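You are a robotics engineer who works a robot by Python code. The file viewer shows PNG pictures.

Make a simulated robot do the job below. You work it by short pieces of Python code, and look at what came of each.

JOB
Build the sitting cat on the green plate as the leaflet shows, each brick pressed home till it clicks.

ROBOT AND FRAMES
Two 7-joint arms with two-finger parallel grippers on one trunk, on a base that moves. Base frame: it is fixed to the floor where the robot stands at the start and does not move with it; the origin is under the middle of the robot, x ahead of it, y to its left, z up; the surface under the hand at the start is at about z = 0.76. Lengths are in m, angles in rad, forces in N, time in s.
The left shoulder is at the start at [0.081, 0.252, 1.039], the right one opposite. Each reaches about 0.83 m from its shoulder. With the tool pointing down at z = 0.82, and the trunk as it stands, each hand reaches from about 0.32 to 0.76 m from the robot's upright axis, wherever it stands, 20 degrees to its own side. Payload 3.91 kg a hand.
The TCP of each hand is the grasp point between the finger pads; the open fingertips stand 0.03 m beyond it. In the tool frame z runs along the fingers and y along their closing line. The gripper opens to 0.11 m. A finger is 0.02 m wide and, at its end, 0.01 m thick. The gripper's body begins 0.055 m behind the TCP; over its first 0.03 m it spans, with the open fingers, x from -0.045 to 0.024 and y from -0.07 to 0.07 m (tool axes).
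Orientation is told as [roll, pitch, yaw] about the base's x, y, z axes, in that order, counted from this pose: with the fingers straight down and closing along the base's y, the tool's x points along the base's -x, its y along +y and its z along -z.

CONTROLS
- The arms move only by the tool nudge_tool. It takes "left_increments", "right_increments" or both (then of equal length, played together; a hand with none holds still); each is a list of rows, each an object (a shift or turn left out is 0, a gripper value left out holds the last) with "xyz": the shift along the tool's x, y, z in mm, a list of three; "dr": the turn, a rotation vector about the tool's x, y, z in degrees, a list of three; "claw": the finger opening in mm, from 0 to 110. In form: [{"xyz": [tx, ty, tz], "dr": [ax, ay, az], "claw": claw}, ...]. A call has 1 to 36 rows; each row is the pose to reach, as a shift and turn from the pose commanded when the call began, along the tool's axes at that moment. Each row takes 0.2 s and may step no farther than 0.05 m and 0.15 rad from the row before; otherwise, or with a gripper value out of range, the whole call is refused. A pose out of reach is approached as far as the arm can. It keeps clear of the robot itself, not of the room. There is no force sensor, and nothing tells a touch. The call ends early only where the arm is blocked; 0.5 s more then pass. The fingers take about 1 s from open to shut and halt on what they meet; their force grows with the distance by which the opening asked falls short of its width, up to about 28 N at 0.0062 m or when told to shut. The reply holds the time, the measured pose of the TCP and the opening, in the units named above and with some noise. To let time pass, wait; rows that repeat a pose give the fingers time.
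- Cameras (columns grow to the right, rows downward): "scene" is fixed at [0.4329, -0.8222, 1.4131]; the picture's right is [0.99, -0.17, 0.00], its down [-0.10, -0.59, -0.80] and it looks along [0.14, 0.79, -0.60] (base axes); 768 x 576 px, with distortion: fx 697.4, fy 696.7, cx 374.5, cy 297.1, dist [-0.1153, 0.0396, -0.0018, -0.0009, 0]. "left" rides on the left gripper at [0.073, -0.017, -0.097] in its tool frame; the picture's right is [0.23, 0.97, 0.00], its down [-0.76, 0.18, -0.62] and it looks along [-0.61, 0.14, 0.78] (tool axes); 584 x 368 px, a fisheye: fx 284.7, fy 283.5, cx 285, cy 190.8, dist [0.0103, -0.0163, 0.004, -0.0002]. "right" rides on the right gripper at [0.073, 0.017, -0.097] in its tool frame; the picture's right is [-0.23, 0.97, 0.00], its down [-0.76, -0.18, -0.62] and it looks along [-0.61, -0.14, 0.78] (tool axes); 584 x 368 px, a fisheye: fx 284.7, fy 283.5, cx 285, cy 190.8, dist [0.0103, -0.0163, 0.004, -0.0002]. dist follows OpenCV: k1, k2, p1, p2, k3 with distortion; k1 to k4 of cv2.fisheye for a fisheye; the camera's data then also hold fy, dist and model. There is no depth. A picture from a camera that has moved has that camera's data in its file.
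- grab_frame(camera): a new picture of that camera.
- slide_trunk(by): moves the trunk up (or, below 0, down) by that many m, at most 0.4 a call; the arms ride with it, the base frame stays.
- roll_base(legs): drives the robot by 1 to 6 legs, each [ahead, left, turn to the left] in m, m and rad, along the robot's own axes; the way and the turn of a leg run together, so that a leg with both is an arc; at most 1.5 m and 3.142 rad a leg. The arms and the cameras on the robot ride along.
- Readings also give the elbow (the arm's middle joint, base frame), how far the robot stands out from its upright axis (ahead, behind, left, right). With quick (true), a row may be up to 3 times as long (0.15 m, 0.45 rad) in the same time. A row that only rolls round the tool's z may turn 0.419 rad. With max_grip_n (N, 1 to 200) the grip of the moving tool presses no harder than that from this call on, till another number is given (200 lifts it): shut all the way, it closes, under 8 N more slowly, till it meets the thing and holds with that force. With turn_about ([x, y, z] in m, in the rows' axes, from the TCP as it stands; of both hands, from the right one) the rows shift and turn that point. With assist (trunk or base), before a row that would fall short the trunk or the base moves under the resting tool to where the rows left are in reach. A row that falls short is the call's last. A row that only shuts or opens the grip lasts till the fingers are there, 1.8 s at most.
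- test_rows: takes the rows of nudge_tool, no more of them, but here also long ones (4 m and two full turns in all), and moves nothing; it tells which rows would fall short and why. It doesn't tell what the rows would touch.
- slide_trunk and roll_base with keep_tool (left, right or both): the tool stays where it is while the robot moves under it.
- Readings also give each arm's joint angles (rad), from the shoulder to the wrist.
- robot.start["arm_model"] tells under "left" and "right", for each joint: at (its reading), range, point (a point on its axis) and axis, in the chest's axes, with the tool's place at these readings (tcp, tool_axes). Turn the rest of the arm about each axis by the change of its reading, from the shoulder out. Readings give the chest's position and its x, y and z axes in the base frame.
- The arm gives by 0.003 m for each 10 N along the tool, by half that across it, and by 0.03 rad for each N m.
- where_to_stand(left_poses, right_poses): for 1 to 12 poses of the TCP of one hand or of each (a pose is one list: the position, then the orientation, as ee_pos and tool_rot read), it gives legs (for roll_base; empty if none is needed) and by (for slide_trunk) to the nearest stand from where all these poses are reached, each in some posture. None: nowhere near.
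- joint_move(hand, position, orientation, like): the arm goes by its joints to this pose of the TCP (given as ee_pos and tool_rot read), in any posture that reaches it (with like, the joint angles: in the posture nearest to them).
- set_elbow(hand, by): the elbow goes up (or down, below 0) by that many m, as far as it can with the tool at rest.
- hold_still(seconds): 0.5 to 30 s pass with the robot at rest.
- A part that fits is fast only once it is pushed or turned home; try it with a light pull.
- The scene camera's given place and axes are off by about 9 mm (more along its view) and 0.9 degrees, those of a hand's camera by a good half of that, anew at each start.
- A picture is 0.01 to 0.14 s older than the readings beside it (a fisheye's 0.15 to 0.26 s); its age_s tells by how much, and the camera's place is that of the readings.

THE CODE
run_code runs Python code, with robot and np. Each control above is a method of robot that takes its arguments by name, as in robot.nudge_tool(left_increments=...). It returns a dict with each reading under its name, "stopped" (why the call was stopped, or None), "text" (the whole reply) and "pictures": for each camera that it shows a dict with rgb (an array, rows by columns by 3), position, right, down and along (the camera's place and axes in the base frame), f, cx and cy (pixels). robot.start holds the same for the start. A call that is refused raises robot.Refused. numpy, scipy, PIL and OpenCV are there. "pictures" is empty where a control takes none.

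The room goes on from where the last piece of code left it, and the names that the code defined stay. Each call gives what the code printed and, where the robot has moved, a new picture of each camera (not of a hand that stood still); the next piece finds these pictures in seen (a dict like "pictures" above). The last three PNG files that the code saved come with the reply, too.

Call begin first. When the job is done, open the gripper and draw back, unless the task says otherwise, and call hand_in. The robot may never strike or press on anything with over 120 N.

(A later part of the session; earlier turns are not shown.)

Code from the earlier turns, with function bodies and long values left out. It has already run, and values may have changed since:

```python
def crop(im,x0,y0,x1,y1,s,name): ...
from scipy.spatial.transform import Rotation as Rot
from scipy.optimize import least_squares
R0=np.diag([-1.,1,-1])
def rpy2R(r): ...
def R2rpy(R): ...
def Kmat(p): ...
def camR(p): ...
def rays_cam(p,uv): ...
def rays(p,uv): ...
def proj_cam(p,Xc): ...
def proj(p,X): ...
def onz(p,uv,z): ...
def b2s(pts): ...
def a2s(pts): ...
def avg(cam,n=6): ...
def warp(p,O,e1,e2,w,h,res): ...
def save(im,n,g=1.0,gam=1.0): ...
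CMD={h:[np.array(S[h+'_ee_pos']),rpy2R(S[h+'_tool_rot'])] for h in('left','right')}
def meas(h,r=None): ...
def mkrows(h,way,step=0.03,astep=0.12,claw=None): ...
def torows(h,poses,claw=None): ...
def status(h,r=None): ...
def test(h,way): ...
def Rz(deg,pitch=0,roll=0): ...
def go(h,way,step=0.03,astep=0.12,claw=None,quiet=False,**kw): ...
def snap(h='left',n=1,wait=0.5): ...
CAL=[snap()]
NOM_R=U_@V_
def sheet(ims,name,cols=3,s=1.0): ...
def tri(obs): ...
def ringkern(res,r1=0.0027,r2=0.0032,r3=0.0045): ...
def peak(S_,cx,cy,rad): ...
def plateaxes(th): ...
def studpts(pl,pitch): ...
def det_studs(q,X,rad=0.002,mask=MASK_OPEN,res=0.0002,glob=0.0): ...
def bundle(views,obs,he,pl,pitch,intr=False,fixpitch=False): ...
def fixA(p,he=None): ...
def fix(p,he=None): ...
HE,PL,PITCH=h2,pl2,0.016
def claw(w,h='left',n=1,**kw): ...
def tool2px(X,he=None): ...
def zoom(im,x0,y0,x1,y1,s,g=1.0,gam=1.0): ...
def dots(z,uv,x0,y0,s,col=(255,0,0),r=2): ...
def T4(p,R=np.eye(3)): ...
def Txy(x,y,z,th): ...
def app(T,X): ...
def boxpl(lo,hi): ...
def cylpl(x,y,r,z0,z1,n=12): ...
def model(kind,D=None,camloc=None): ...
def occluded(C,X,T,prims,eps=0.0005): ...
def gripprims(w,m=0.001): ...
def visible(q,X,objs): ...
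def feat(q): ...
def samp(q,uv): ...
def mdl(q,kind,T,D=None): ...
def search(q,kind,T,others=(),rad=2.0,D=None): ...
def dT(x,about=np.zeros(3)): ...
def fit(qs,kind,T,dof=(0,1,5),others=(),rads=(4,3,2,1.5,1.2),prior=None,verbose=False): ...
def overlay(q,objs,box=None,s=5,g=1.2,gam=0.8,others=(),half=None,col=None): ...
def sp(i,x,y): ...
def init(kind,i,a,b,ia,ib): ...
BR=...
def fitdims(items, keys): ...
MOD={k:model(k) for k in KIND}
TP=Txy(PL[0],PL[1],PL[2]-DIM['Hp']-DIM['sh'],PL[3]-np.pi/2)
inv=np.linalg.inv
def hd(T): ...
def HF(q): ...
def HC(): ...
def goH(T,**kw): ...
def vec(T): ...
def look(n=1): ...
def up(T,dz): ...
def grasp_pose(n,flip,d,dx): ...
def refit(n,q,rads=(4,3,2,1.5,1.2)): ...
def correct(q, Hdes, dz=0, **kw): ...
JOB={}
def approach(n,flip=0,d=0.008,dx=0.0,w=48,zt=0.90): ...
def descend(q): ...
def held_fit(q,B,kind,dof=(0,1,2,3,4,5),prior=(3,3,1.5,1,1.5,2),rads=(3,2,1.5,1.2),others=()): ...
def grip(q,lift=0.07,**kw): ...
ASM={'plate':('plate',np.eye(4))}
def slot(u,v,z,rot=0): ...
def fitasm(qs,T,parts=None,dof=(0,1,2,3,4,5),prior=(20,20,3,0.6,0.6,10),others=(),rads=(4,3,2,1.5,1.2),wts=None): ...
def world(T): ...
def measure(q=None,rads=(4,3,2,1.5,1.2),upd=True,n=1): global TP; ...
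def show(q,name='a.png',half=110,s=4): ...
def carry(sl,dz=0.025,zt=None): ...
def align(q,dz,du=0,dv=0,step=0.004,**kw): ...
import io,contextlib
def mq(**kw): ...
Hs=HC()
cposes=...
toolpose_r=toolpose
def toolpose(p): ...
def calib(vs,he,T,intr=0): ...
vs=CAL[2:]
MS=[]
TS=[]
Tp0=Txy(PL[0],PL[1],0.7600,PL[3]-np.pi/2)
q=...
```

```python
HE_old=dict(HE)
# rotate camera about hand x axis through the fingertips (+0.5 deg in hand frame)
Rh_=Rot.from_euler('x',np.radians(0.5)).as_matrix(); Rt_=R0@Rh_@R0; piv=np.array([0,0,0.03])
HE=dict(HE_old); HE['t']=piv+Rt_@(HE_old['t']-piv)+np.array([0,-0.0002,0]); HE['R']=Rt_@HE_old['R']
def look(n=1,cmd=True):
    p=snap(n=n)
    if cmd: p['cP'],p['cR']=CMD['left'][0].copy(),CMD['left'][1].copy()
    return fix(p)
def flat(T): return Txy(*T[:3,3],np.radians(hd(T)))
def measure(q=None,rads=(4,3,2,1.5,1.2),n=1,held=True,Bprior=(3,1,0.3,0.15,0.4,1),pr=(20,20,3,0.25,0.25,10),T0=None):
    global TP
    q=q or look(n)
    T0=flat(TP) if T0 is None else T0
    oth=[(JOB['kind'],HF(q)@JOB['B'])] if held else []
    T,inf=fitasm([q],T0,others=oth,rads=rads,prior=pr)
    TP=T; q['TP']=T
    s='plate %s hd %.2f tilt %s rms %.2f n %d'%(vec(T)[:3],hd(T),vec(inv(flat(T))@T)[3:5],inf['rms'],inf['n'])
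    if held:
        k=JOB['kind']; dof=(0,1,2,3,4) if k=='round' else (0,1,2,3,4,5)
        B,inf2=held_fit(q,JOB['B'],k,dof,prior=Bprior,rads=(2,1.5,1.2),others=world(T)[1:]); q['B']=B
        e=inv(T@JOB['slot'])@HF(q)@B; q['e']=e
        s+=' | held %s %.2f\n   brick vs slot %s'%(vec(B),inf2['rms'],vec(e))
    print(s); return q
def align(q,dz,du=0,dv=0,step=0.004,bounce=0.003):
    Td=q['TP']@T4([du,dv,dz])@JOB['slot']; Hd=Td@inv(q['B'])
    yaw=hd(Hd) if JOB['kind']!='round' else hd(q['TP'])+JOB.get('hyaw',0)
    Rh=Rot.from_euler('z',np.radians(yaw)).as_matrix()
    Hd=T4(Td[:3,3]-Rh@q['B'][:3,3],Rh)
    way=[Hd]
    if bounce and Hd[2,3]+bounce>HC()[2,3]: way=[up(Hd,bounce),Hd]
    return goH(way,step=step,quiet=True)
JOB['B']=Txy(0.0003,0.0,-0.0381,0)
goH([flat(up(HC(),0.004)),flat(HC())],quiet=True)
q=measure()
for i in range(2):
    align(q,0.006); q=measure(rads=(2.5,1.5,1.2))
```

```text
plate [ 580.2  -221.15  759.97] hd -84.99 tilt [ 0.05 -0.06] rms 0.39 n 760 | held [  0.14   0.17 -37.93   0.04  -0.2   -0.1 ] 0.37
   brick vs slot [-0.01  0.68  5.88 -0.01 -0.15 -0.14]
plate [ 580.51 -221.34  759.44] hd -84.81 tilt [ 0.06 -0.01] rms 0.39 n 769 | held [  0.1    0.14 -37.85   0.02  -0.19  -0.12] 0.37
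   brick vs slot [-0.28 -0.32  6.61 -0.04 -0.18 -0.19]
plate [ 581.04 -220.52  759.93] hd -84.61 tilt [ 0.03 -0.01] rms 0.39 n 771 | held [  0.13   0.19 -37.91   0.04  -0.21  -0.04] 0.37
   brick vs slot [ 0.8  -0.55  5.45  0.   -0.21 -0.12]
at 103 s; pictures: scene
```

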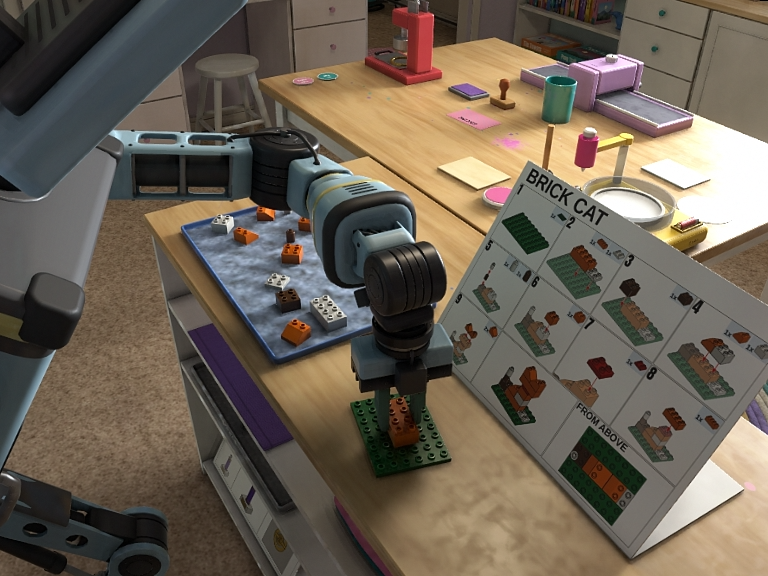

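```python
Hs=up(HC(),0.003); 
goH([Hs],quiet=True); q=mq(); e0=vec(q['e']); print(e0)
for d in [(0.5,0,0,0),(1,0,0,0),(2,0,0,0),(1,0,0,0),(0,0,0,0),(0,.5,0,0),(0,1,0,0),(0,2,0,0),(0,1,0,0),(0,0,0,0),(0,0,0,.2),(0,0,0,.5),(0,0,0,1),(0,0,0,0)]:
    goH([Hs@Txy(d[0]*1e-3,d[1]*1e-3,d[2]*1e-3,np.radians(d[3]))],quiet=True); q=mq(); print(d,vec(q['e'])-e0,q['q'],q['chest'])
```

```text
[ 0.98  0.47  8.7   0.02 -0.27 -0.19]
(0.5, 0, 0, 0) [ 0.06 -0.14 -0.12 -0.02  0.08  0.  ] [2.014, 0.166, -1.531, 1.48, 1.438, -1.576, -0.173] [0.1273, -0.21, 1.0584]
(1, 0, 0, 0) [ 0.99 -0.37 -0.14 -0.05  0.04  0.06] [2.014, 0.162, -1.531, 1.478, 1.438, -1.576, -0.171] [0.1273, -0.21, 1.0584]
(2, 0, 0, 0) [ 1.97 -0.67 -0.16  0.05  0.06  0.09] [2.014, 0.161, -1.531, 1.477, 1.438, -1.578, -0.171] [0.1273, -0.21, 1.0584]
(1, 0, 0, 0) [ 0.97 -0.36 -0.34  0.01  0.07  0.11] [2.014, 0.162, -1.531, 1.478, 1.438, -1.578, -0.171] [0.1273, -0.21, 1.0584]
(0, 0, 0, 0) [-0.25 -1.14 -0.36 -0.02  0.01  0.02] [2.014, 0.168, -1.531, 1.485, 1.438, -1.578, -0.169] [0.1273, -0.2099, 1.0584]
(0, 0.5, 0, 0) [-0.22 -1.11 -0.38 -0.02  0.03  0.  ] [2.014, 0.168, -1.531, 1.485, 1.438, -1.578, -0.169] [0.1273, -0.21, 1.0584]
(0, 1, 0, 0) [ 0.01 -0.13 -0.37  0.    0.05  0.02] [2.014, 0.166, -1.531, 1.482, 1.438, -1.578, -0.173] [0.1273, -0.21, 1.0584]
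(0, 2, 0, 0) [-0.67  1.11  0.68 -0.01  0.03  0.07] [2.016, 0.166, -1.529, 1.478, 1.438, -1.578, -0.176] [0.1273, -0.21, 1.0584]
(0, 1, 0, 0) [-0.97  0.14  0.51  0.04  0.03  0.06] [2.014, 0.168, -1.529, 1.484, 1.438, -1.58, -0.173] [0.1273, -0.21, 1.0584]
(0, 0, 0, 0) [-0.26 -1.1   0.35 -0.01  0.05  0.02] [2.023, 0.168, -1.545, 1.485, 1.449, -1.564, -0.169] [0.1275, -0.2115, 1.0601]
(0, 0, 0, 0.2) [-0.32 -0.99  0.44  0.01  0.01  0.5 ] [2.021, 0.168, -1.545, 1.485, 1.449, -1.566, -0.161] [0.1275, -0.2115, 1.0601]
(0, 0, 0, 0.5) [-0.29 -1.03  0.41  0.    0.02  0.51] [2.021, 0.168, -1.545, 1.485, 1.449, -1.566, -0.161] [0.1275, -0.2115, 1.0601]
(0, 0, 0, 1) [-0.24 -1.   -0.21  0.   -0.02  1.42] [2.019, 0.168, -1.545, 1.484, 1.447, -1.566, -0.145] [0.1275, -0.2115, 1.0601]
(0, 0, 0, 0) [-0.21 -0.97 -0.09  0.05 -0.03  0.33] [2.021, 0.168, -1.545, 1.484, 1.447, -1.566, -0.162] [0.1275, -0.2115, 1.0601]
at 117 s; pictures: scene, left
```

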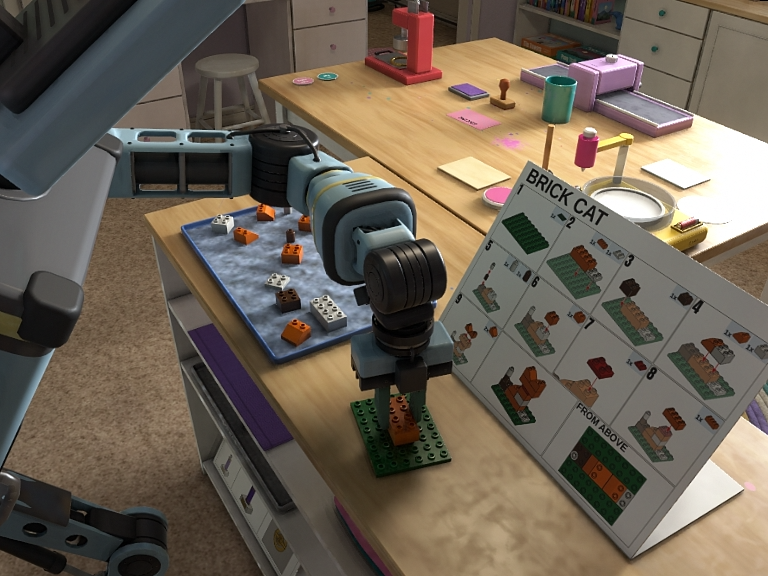

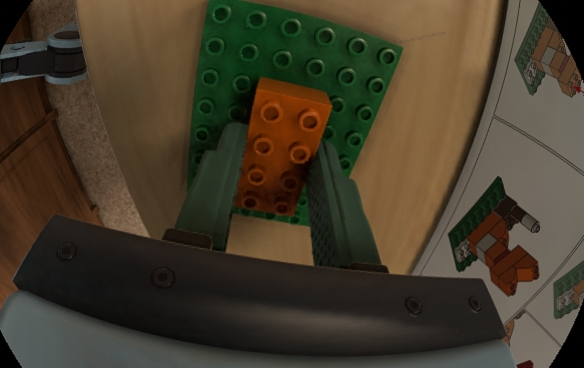

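```python
def settle(dz,tol=0.35,N=8,du=0,dv=0,q=None):
    q=q or mq(); hist=[]
    for i in range(N):
        e=inv(q['TP'])@HF(q)@q['B']; er=(e[:3,3]-JOB['slot'][:3,3]-[du,dv,dz])*1000; ey=vec(q['e'])[5] if JOB['kind']!='round' else 0
        print('  settle',er.round(2),ey)
        if np.hypot(*er[:2])<tol and abs(er[2])<0.8 and abs(ey)<0.45: break
        if i==N-1: break
        g=1.0 if i==0 and np.hypot(*er[:2])>1.2 else 0.6
        H=HC(); d=q['TP'][:3,:3]@(-er*1e-3*[g,g,1 if abs(er[2])>1.2 else 0.6])
        H=Txy(*(H[:3,3]+d),np.radians(hd(H)-(0.6*ey if abs(ey)>0.25 else 0)))
        goH([H],step=0.004,quiet=True); q=mq()
    return q
def stepdown(d,quiet=False,**kw):
    goH([up(HC(),-d)],step=0.0015,quiet=True); 
    q=mq(**kw); e=vec(q['e'])
    print('cmd z %.1f meas-cmd %s | brick vs slot %s | held %s | plate %s %.2f w %.4f'%(CMD['left'][0][2]*1000,((q['P']-CMD['left'][0])*1000).round(1),e,vec(q['B'])[[0,2,4]],vec(q['TP'])[:3],hd(q['TP']),q['w']))
    return q
q=settle(0.0052)
for i in range(4): q=stepdown(0.0015)
show(q)
```

```text
settle [ 0.74 -0.49  3.37] 0.18
  settle [-0.14 -0.34  0.15] 0.16
  settle [0.07 0.77 0.3 ] 0.19
  settle [0.07 0.72 0.27] 0.15
  settle [-0.12 -0.3  -0.73] -0.18
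cmd z 807.0 meas-cmd [ 0.5 -0.6  1.8] | brick vs slot [-0.12 -0.28  4.12 -0.   -0.17 -0.21] | held [  0.15 -37.93  -0.23] | plate [ 580.38 -221.09  758.93] -84.63 w 0.0304
cmd z 805.5 meas-cmd [ 0.5 -0.6  3.2] | brick vs slot [-0.12 -0.26  4.05  0.   -0.22 -0.17] | held [  0.17 -37.92  -0.28] | plate [ 580.38 -221.11  757.51] -84.65 w 0.0304
cmd z 804.0 meas-cmd [1.9 1.  3.4] | brick vs slot [-0.12 -0.3   3.85  0.02 -0.19 -0.22] | held [  0.17 -37.93  -0.25] | plate [ 580.38 -221.11  756.2 ] -84.63 w 0.0304
cmd z 802.5 meas-cmd [1.9 1.  4.9] | brick vs slot [-0.11 -0.25  3.72  0.08 -0.21 -0.16] | held [  0.16 -37.93  -0.23] | plate [ 580.36 -221.09  754.83] -84.64 w 0.0304
at 125 s; pictures: scene, left, a.png
```

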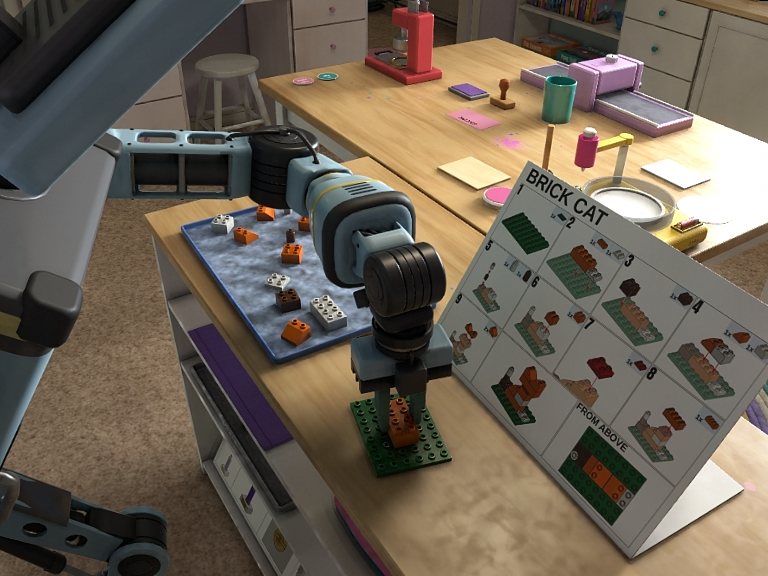

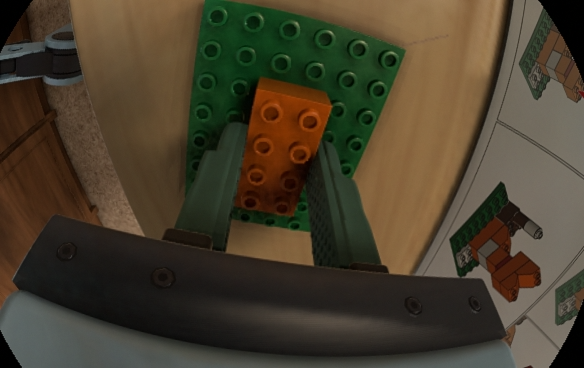

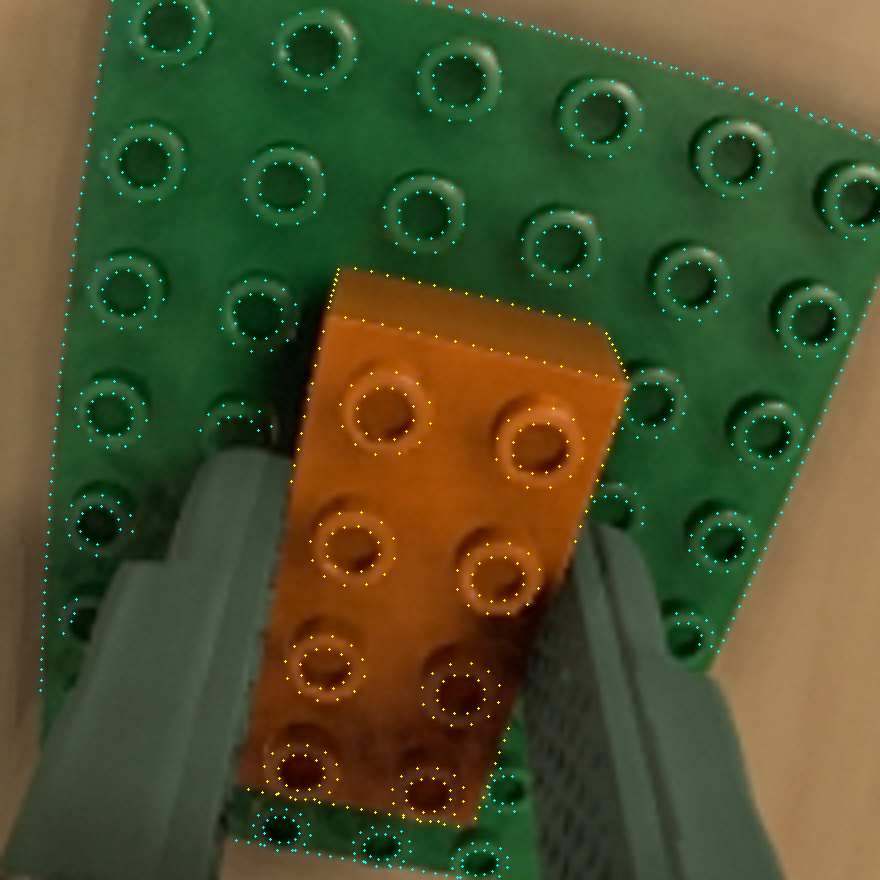

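```python
for i in range(5):
    q=stepdown(0.0015)
    if vec(q['e'])[2]<0.8: break
```

```text
cmd z 801.0 meas-cmd [1.9 1.  6.3] | brick vs slot [-0.11 -0.27  3.64  0.07 -0.16 -0.2 ] | held [  0.16 -37.94  -0.2 ] | plate [ 580.37 -221.09  753.4 ] -84.62 w 0.0304
cmd z 799.5 meas-cmd [1.9 0.9 7.6] | brick vs slot [-0.1  -0.26  3.51  0.14 -0.12 -0.19] | held [  0.14 -37.89  -0.21] | plate [ 580.35 -221.07  752.08] -84.63 w 0.0304
cmd z 798.0 meas-cmd [1.9 0.9 8.9] | brick vs slot [-0.09 -0.26  3.35  0.18 -0.19 -0.18] | held [  0.15 -37.92  -0.2 ] | plate [ 580.34 -221.05  750.71] -84.62 w 0.0304
cmd z 796.5 meas-cmd [0.7 0.2 8.3] | brick vs slot [-0.02 -0.24  0.55  0.16 -0.21 -0.2 ] | held [  0.19 -37.94  -0.21] | plate [ 580.35 -221.02  751.99] -84.59 w 0.0304
at 129 s; pictures: scene, left
```

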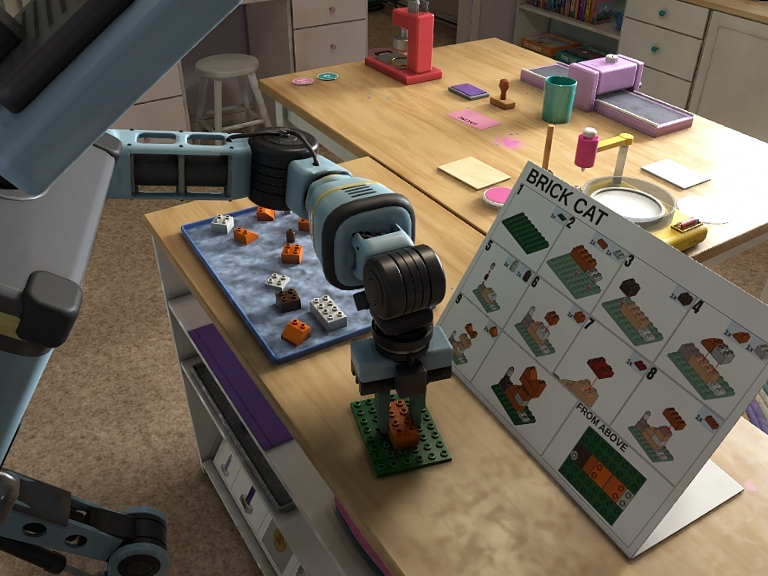

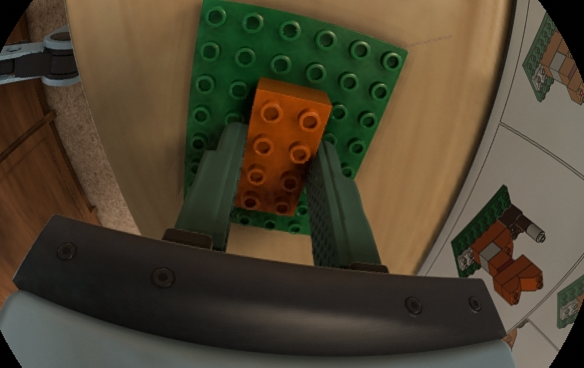

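```python
for i in range(3): q=stepdown(0.0015)
q=stepdown(-0.008)
q=stepdown(-0.004)
```

```text
cmd z 795.0 meas-cmd [0.7 0.2 9.8] | brick vs slot [-0.05 -0.23  0.56  0.13 -0.19 -0.18] | held [  0.16 -37.93  -0.17] | plate [ 580.36 -221.02  750.49] -84.58 w 0.0304
cmd z 793.5 meas-cmd [ 0.7  0.2 11.3] | brick vs slot [-0.05 -0.24  0.55  0.11 -0.15 -0.15] | held [  0.17 -37.94  -0.18] | plate [ 580.35 -221.03  749.  ] -84.60 w 0.0304
cmd z 792.0 meas-cmd [ 0.8  0.2 12.8] | brick vs slot [-0.06 -0.23  0.59  0.14 -0.14 -0.14] | held [  0.14 -37.89  -0.15] | plate [ 580.35 -221.02  747.5 ] -84.60 w 0.0304
cmd z 800.0 meas-cmd [0.8 0.1 4.8] | brick vs slot [-0.66 -0.36  8.83 -0.08 -0.3  -0.13] | held [  0.16 -37.9   -0.19] | plate [ 580.56 -221.58  747.25] -84.65 w 0.0304
cmd z 804.0 meas-cmd [ 0.8 -0.   0.8] | brick vs slot [-0.88 -0.25 12.62  0.05 -0.99  0.17] | held [  0.19 -37.94  -0.22] | plate [ 580.42 -221.64  747.41] -84.97 w 0.0304
at 134 s; pictures: scene
```

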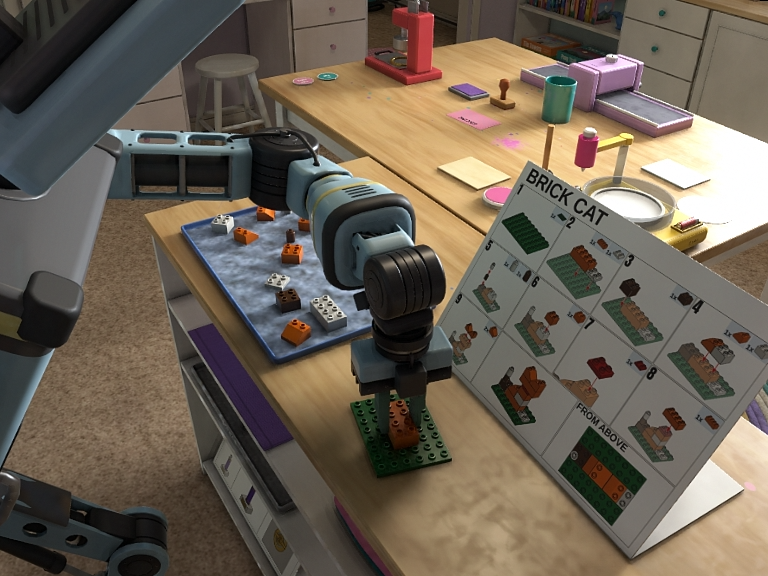

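```python
def look(n=1,cmd=True):
    p=snap(n=n)
    if cmd:
        p['cP'],p['cR']=CMD['left'][0].copy(),CMD['left'][1].copy()
        if p['P'][2]-p['cP'][2]>0.0015: p['cP'][2]=p['P'][2]
    return fix(p)
TP=Txy(0.5804,-0.2210,0.7598,np.radians(-84.65))
q=mq(); print(vec(q['e']))
def release(w=42,lift=0.035):
    claw(w); goH([up(HC(),0.012)],step=0.004,quiet=True); goH([up(HC(),lift-0.012)],step=0.015,quiet=True)
def check(n,q,dof=(0,1,2,3,4,5)):
    k,Tr=ASM[n]; T=q['TP']
    if k=='round': dof=(0,1,2,3,4)
    Tb,inf=fit([q],k,T@Tr,dof=dof,prior=(1,1,3,1,1,1),rads=(3,2,1.5,1.2),others=[(ASM[m][0],T@ASM[m][1]) for m in ASM if m not in(n,'plate')])
    print(n,'vs slot',vec(inv(T@Tr)@Tb),float(inf['rms']),inf['n'])
release()
ASM['oa']=('b24',JOB['slot']); BR.pop('oa')
claw(90); q=measure(held=False); check('oa',q); show(q)
```

```text
[-0.02 -0.26  0.54  0.08 -0.21 -0.21]
plate [ 580.61 -220.96  759.6 ] hd -84.68 tilt [-0.03  0.07] rms 0.38 n 1541
oa vs slot [-0.29 -0.31  0.88 -0.36  0.03 -0.04] 0.312 360
at 138 s; pictures: scene, left, a.png
```

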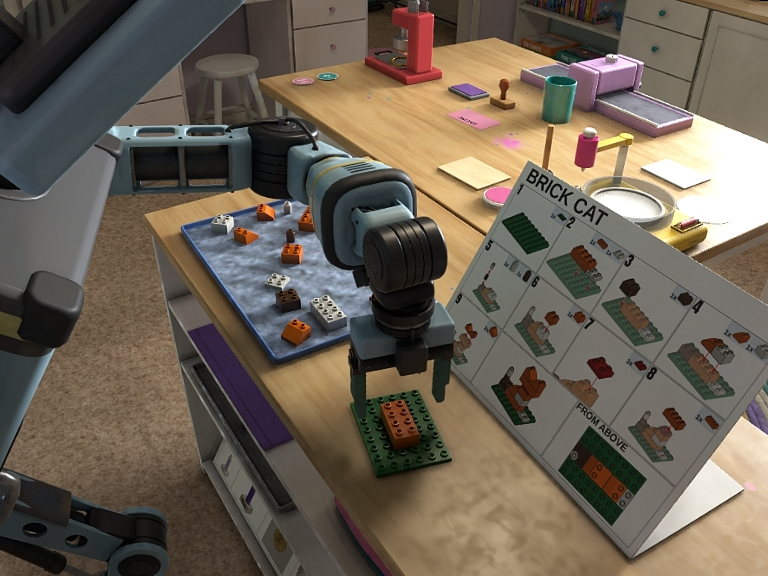

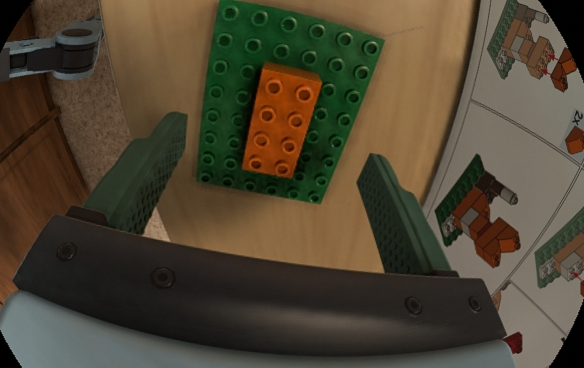

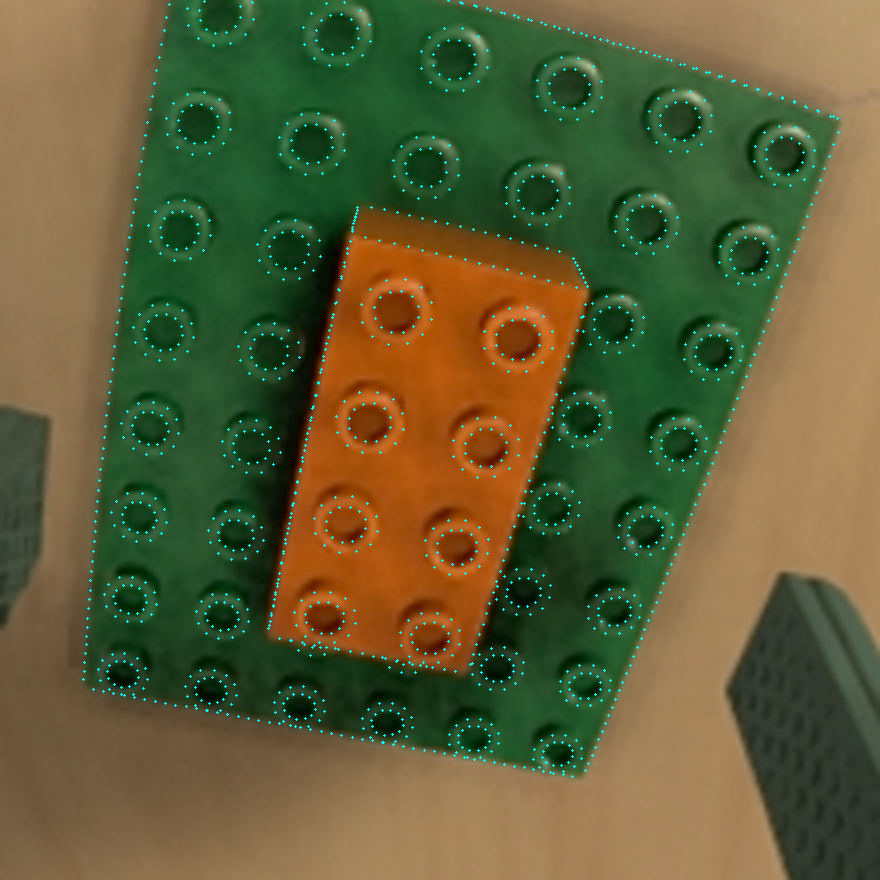

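```python
def correct(q,Hdes,dz=0,**kw):
    return goH(flat(up(Hdes,dz)),**kw)
def descend(q):
    n=JOB['n']; a=(n,JOB['flip'],JOB['d'],JOB['dx'])
    goH(up(grasp_pose(*a),0.008),step=0.008,quiet=True)
    q=look(); refit(n,q,rads=(3,2,1.5,1.2))
    k,T=BR[n]; T2,inf=fit([q],k,T,dof=(0,1,2) if k=='round' else (0,1,2,5),rads=(1.5,1.2,1.2)); print('free-height fit z',round(T2[2,3]*1000,2),'read-cmd',((q['P']-q['cP'])*1000).round(1))
    goH(grasp_pose(*a),step=0.003,quiet=True)
    q=look(); refit(n,q,rads=(2.5,2,1.5,1.2)); print('hand vs grasp',vec(inv(grasp_pose(*a))@HF(q)),'read-cmd',((q['P']-q['cP'])*1000).round(1)); return q
def held_fit(q,B,kind,dof=(0,1,2,3,4,5),prior=(3,3,1.0,0.4,1,2),rads=(3,2,1.5,1.2),others=()):
    T,inf=fit([q],kind,HF(q)@B,dof=dof,prior=prior,rads=rads,others=others); inf.pop('x'); inf={a:float(b) for a,b in inf.items()}; return inv(HF(q))@T,inf
q=approach('wp',flip=180,d=0.002,w=46)
q=descend(q)
save(overlay(q,[BR['wp']],half=70),'a.png')
```

```text
left t 142.0 pos [0.455  0.1375 0.8219] rot [-0.002  0.001 -0.525] w 0.0457 err mm [ 1.7 -0.7 -1.6] deg [-0.07  0.11 -0.2 ] stop None
wp {'n': 198, 'w': np.float64(152.8), 'rms': np.float64(0.33), 'x': array([ 0.91, -0.44,  1.01])}
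hand vs grasp [ 0.9  -0.45 28.    0.    0.   -0.58]
wp {'n': 198, 'w': np.float64(145.9), 'rms': np.float64(0.374), 'x': array([-0.58,  0.41,  0.57])}
free-height fit z 764.32 read-cmd [ 0.4 -0.9 -0.4]
wp {'n': 198, 'w': np.float64(142.0), 'rms': np.float64(0.322), 'x': array([ 0.15, -0.56, -0.54])}
hand vs grasp [ 0.15 -0.56  0.    0.    0.    0.31] read-cmd [ 0.3 -0.6  0.2]
at 145 s; pictures: scene, left, a.png
```

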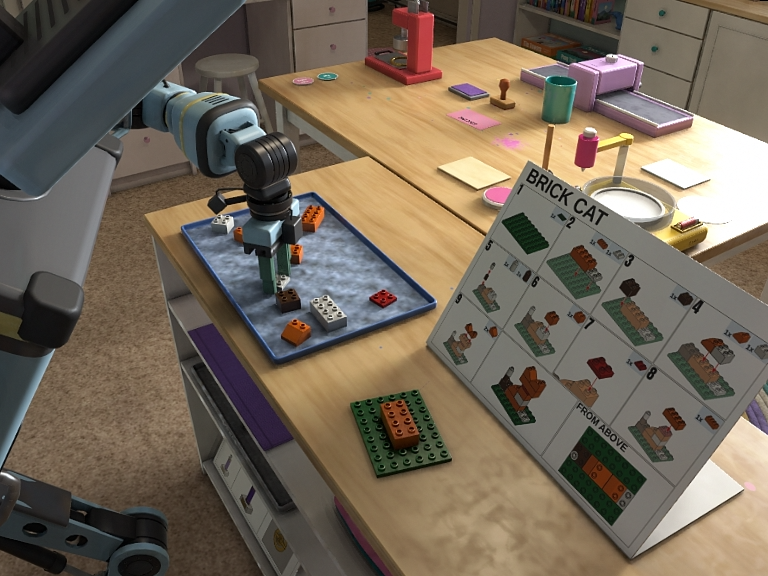

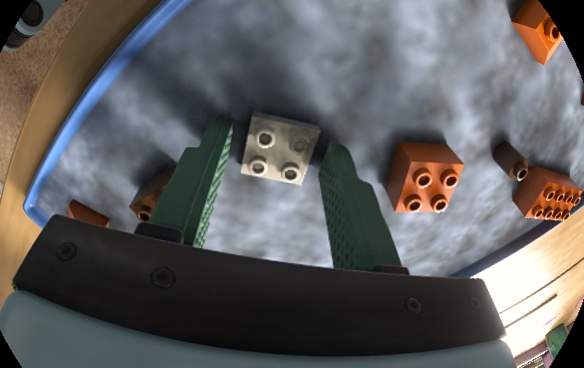

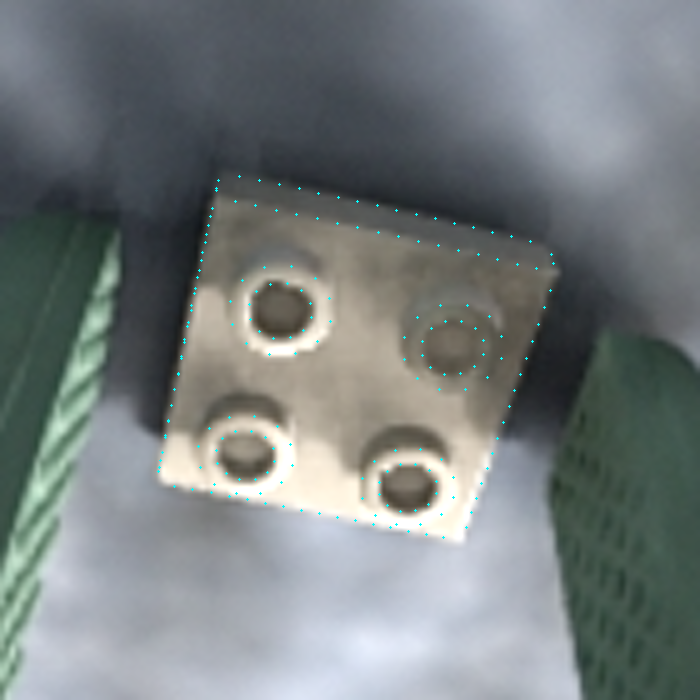

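```python
q=grip(q)
if q['w']>0.028:
    BR.pop(JOB['n'])
    carry(slot(6.5,2.5,0),dz=0.035)
    q=measure(); show(q)
```

```text
before [ -0.15   0.56 -32.     0.     0.   179.69]
width 0.0305
shut [  -0.22    0.33  -31.66   -0.41    0.03 -179.58] {'n': 154.0, 'w': 104.1, 'rms': 0.354}
left t 148.5 pos [0.4534 0.1378 0.8712] rot [ 0.001  0.    -0.509] w 0.0305 err mm [ 0.4 -0.6 -0.3] deg [ 0.05 -0.03 -0.19] stop None
lifted [   0.27    0.41  -32.38   -0.29    0.1  -179.52] {'n': 154.0, 'w': 115.3, 'rms': 0.308} 0.0305
left t 154.0 pos [ 0.5853 -0.2683  0.8325] rot [ 0.003  0.001 -1.478] w 0.0305 err mm [ 0.7  0.2 -1.1] deg [ 0.07 -0.17 -0.  ] stop None
plate [ 580.93 -220.89  760.68] hd -84.49 tilt [0.01 0.13] rms 0.39 n 884 | held [  -0.27    0.35  -31.79   -0.34    0.12 -179.59] 0.36
   brick vs slot [  -0.59   -0.54   35.22   -0.14    0.1  -179.78]
at 155 s; pictures: scene, left, a.png
```

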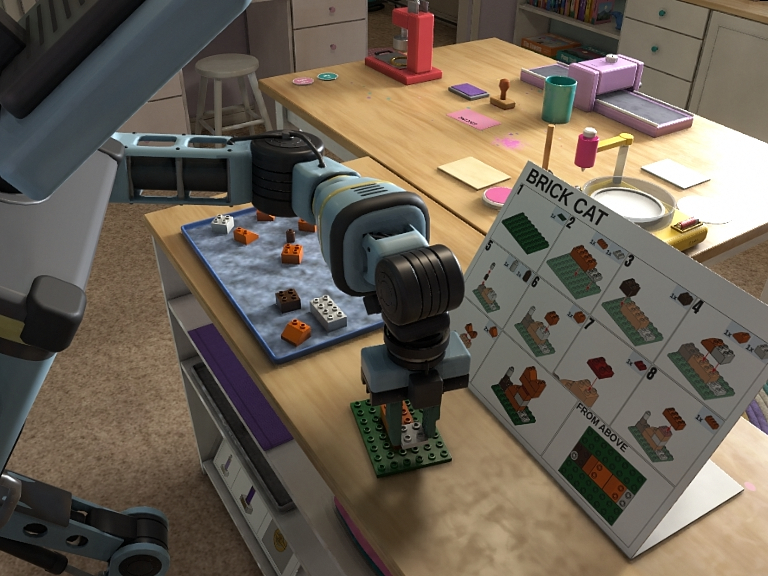

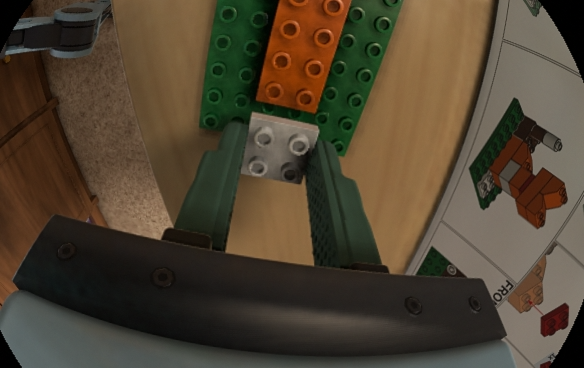

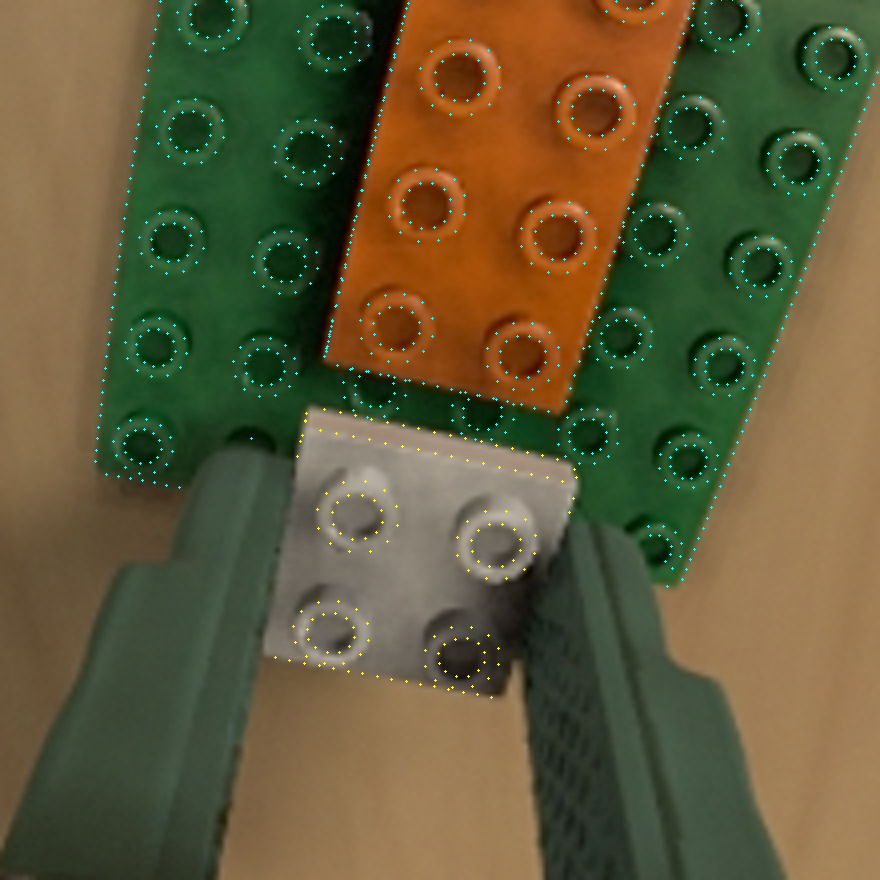

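```python
JOB['B']=Txy(-0.0001,0.0003,-0.0319,np.radians(0.4))
q=mq(); align(q,0.024,du=0.0018); q=mq(); print(vec(q['e']))
align(q,0.0075,du=0.0018,step=0.003); q=measure(rads=(2.5,1.5,1.2))
q=settle(0.0058,du=0.0002,q=q); show(q)
```

```text
[ 1.61  0.07 24.37 -0.03  0.02  0.19]
plate [ 580.81 -220.94  760.36] hd -84.33 tilt [0.06 0.16] rms 0.37 n 757 | held [ -0.17   0.3  -31.82   0.01   0.08   0.25] 0.35
   brick vs slot [ 1.96 -0.07  7.12 -0.05 -0.07 -0.44]
  settle [ 1.76 -0.07  1.32] -0.44
  settle [-0.23  0.51  0.26] 0.07
  settle [-0.09  0.45  0.33] 0.02
  settle [ 0.26 -0.21 -0.08] 0.08
at 162 s; pictures: scene, left, a.png
```

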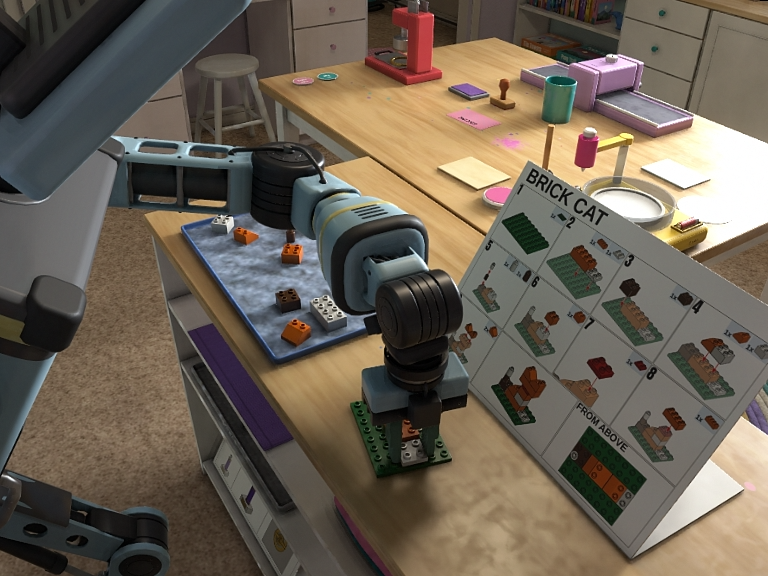

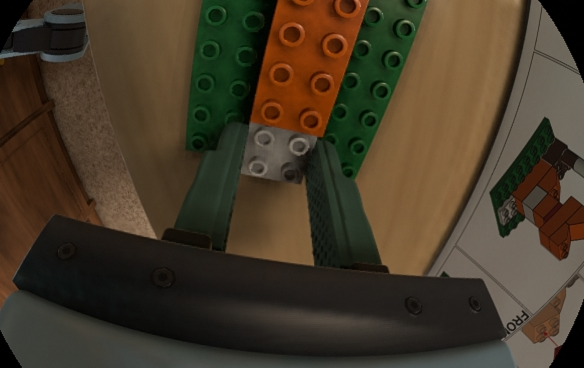

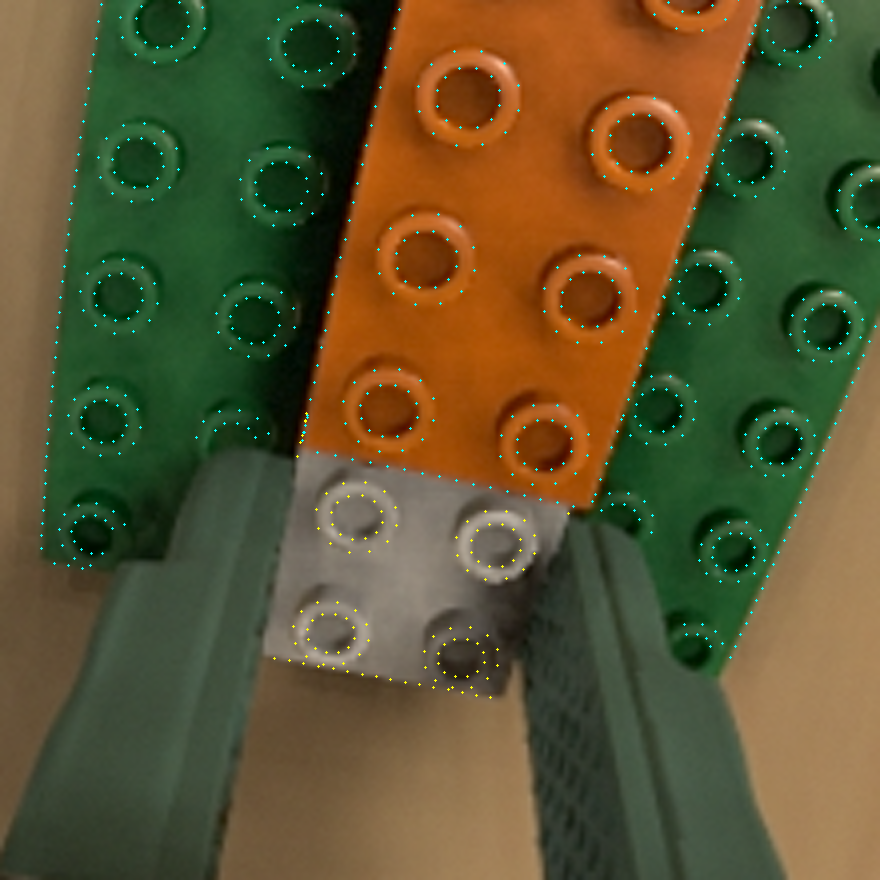

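```python
for i in range(7):
    q=stepdown(0.0015)
    if vec(q['e'])[2]<1.0: break
```

```text
cmd z 802.0 meas-cmd [-0.   0.6  0. ] | brick vs slot [ 0.18 -0.    3.93 -0.11 -0.06 -0.09] | held [ -0.08 -31.94   0.03] | plate [ 580.46 -221.29  760.2 ] -84.50 w 0.0305
cmd z 800.5 meas-cmd [-0.   0.6  1.2] | brick vs slot [ 0.18  0.01  3.6  -0.12 -0.11 -0.17] | held [ -0.09 -31.96   0.03] | plate [ 580.42 -221.27  759.05] -84.46 w 0.0305
cmd z 799.0 meas-cmd [-0.   0.6  2.5] | brick vs slot [ 0.18  0.02  3.41 -0.07 -0.01 -0.09] | held [ -0.09 -32.     0.12] | plate [ 580.42 -221.28  760.2 ] -84.45 w 0.0305
cmd z 797.5 meas-cmd [1.2 0.2 4. ] | brick vs slot [ 0.18  0.01  3.18 -0.03 -0.13 -0.14] | held [ -0.08 -31.97   0.04] | plate [ 580.42 -221.28  760.5 ] -84.45 w 0.0305
cmd z 796.0 meas-cmd [1.2 0.2 5.2] | brick vs slot [ 0.17  0.02  2.91  0.02 -0.17 -0.12] | held [ -0.1  -31.96   0.05] | plate [ 580.42 -221.26  760.52] -84.47 w 0.0305
cmd z 794.5 meas-cmd [1.2 0.2 6.5] | brick vs slot [ 0.2   0.02  2.83 -0.01 -0.16 -0.18] | held [ -0.08 -31.96   0.04] | plate [ 580.41 -221.25  760.38] -84.47 w 0.0305
cmd z 793.0 meas-cmd [ 0.6 -0.1  7.5] | brick vs slot [ 0.2   0.01  2.78 -0.13 -0.17 -0.2 ] | held [ -0.09 -31.96   0.06] | plate [ 580.44 -221.25  759.95] -84.46 w 0.0305
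at 168 s; pictures: scene, left
```

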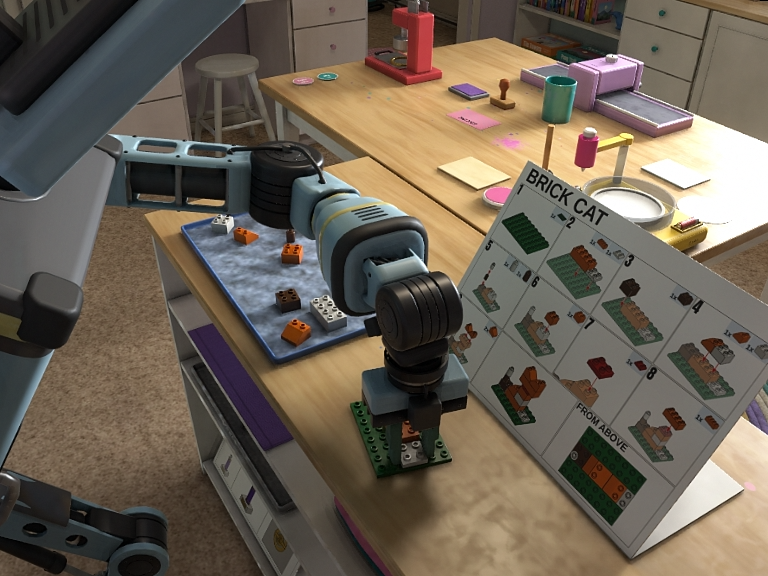

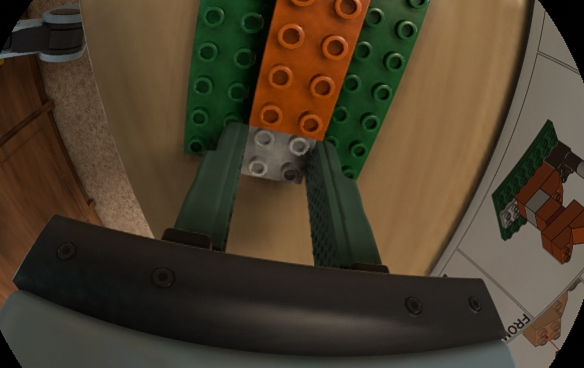

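```python
goH([up(HC(),0.0075)],step=0.003)
release(w=40,lift=0.022)
ASM['wp']=('p22',JOB['slot'])
def measure_free(n,q=None,parts=None,rads=(3,2,1.5,1.2),dz0=0.0,dof=(0,1,2,3,4,5),quiet=False,prior=(1,1,3,1,1,1)):
    global TP
    q=q or look(); k,Tr=ASM[n]
    T,inf=fitasm([q],flat(TP),parts=[m for m in ASM if m!=n],rads=rads,prior=(20,20,3,0.25,0.25,10)); TP=T; q['TP']=T
    if k=='round': dof=[d for d in dof if d!=5]
    Tb,inf2=fit([q],k,T@T4([0,0,dz0])@Tr,dof=dof,prior=prior,rads=(3,2,1.5,1.2),others=[(ASM[m][0],T@ASM[m][1]) for m in ASM if m not in(n,'plate')])
    q['e']=inv(T@Tr)@Tb; q['h']=inv(T@Tr)@HF(q)
    if not quiet: print(n,'vs slot',vec(q['e']),float(inf2['rms']),inf2['n'],'plate',vec(T)[:3],round(hd(T),2),inf['rms'],'hand',vec(q['h'])[:3],'read-cmd z %.1f'%((q['P'][2]-CMD['left'][0][2])*1000))
    return q
q=measure_free('wp',dz0=0.003)
claw(9)
goH([flat(TP@JOB['slot']@T4([0.0003,0,0.03+0.016]))],step=0.004)
q=measure_free('wp',dz0=0.003); show(q)
```

```text
left t 169.2 pos [ 0.5853 -0.2696  0.8005] rot [ 0.001 -0.001 -1.478] w 0.0305 err mm [ 0.6 -0.2  0. ] deg [-0.05 -0.06  0.07] stop None
wp vs slot [-0.86 -0.22  4.59 -0.35  0.89 -0.1 ] 0.365 162 plate [ 579.7  -221.75  759.83] -84.69 0.378 hand [-0.35  0.67 56.85] read-cmd z 0.5
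left t 173.5 pos [ 0.5845 -0.2705  0.8128] rot [ 0.001 -0.001 -1.478] w 0.0097 err mm [ 0.4 -0.5  1.2] deg [-0.05 -0.06  0.01] stop None
wp vs slot [-1.18 -0.28  4.68 -0.41  1.72  0.05] 0.339 53 plate [ 579.11 -221.49  759.49] -84.63 0.379 hand [ 0.73  0.56 46.24] read-cmd z 1.0
at 174 s; pictures: scene, left, a.png
```

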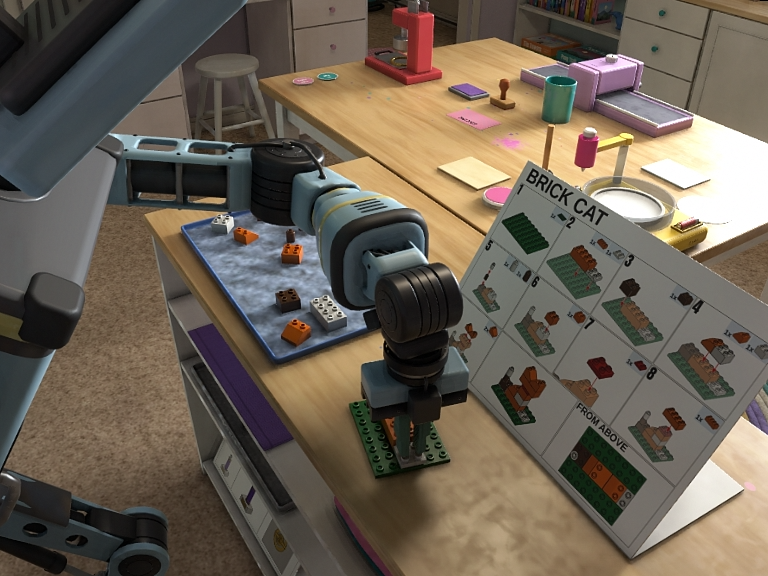

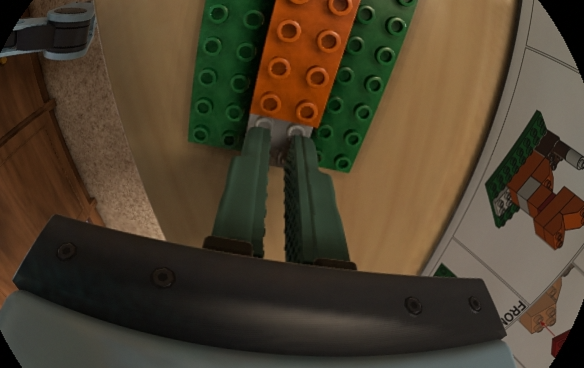

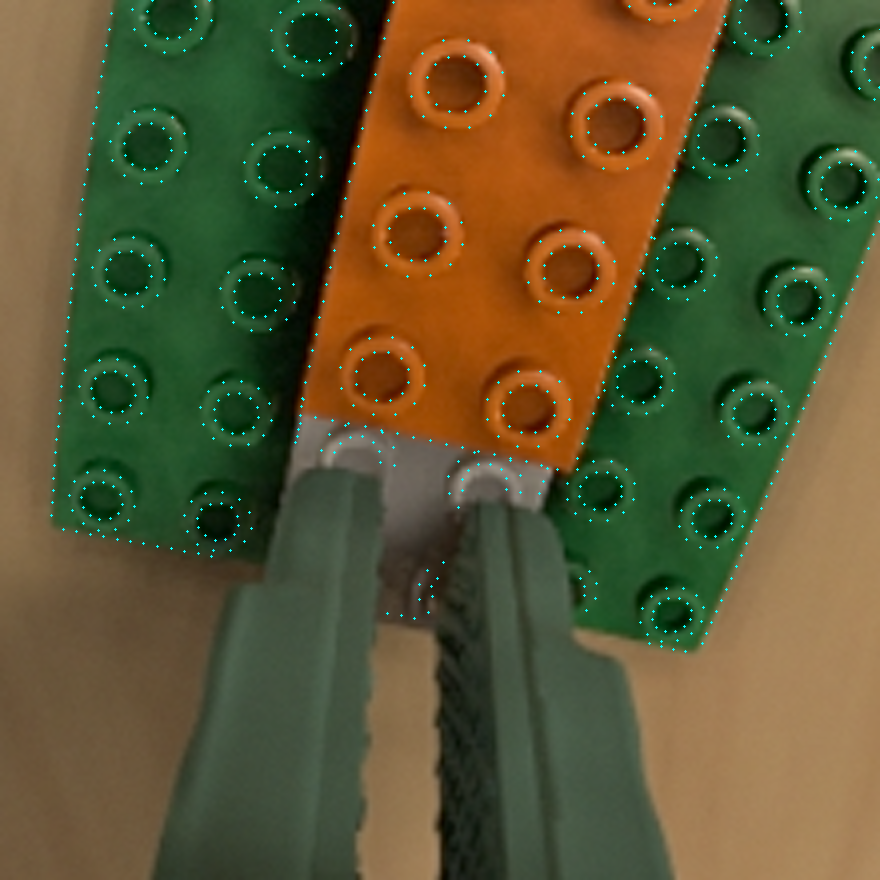

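```python
def pushstep(n,d):
    global TP
    goH([up(HC(),-d)],step=0.0015,quiet=True)
    q=look(); T,inf=fitasm([q],flat(TP),parts=[m for m in ASM if m!=n],rads=(4,3,2,1.5,1.2),prior=(20,20,3,0.25,0.25,10)); q['TP']=T
    q['h']=inv(T@ASM[n][1])@HF(q); over=(q['P'][2]-CMD['left'][0][2])*1000
    print('hand',vec(q['h']),'over %.1f'%over,'rms',inf['rms'],'w',q['w']); q['over']=over; return q
for i in range(10):
    q=pushstep('wp',0.0015)
    if q['over']>9: break
q=measure_free('wp',q); show(q)
```

```text
hand [ 0.78  0.51 44.17 -0.13 -0.11 -0.08] over 0.8 rms 0.376 w 0.0097
hand [ 0.82  0.52 43.49 -0.16 -0.08 -0.07] over -0.0 rms 0.386 w 0.0097
hand [ 0.79  0.49 43.52 -0.12 -0.12 -0.07] over 1.5 rms 0.381 w 0.0097
hand [ 0.78  0.42 43.51 -0.06 -0.12 -0.08] over 3.0 rms 0.382 w 0.0097
hand [ 0.73  0.42 42.75 -0.05 -0.21 -0.08] over 4.9 rms 0.38 w 0.0097
hand [ 0.71  0.41 41.1  -0.01 -0.25 -0.05] over 4.2 rms 0.373 w 0.0097
hand [ 0.73  0.39 41.08 -0.01 -0.22 -0.06] over 5.7 rms 0.377 w 0.0097
hand [ 0.71  0.39 41.1   0.02 -0.23 -0.05] over 7.1 rms 0.377 w 0.0097
hand [ 0.71  0.39 41.09  0.01 -0.25 -0.05] over 8.6 rms 0.376 w 0.0097
hand [ 0.73  0.4  41.06 -0.   -0.21 -0.06] over 10.1 rms 0.371 w 0.0097
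wp vs slot [-0.83 -0.38  1.78 -1.61  0.51  0.22] 0.336 46 plate [ 579.16 -221.4   759.8 ] -84.63 0.373 hand [ 0.74  0.4  41.06] read-cmd z 10.1
at 183 s; pictures: scene, left, a.png
```

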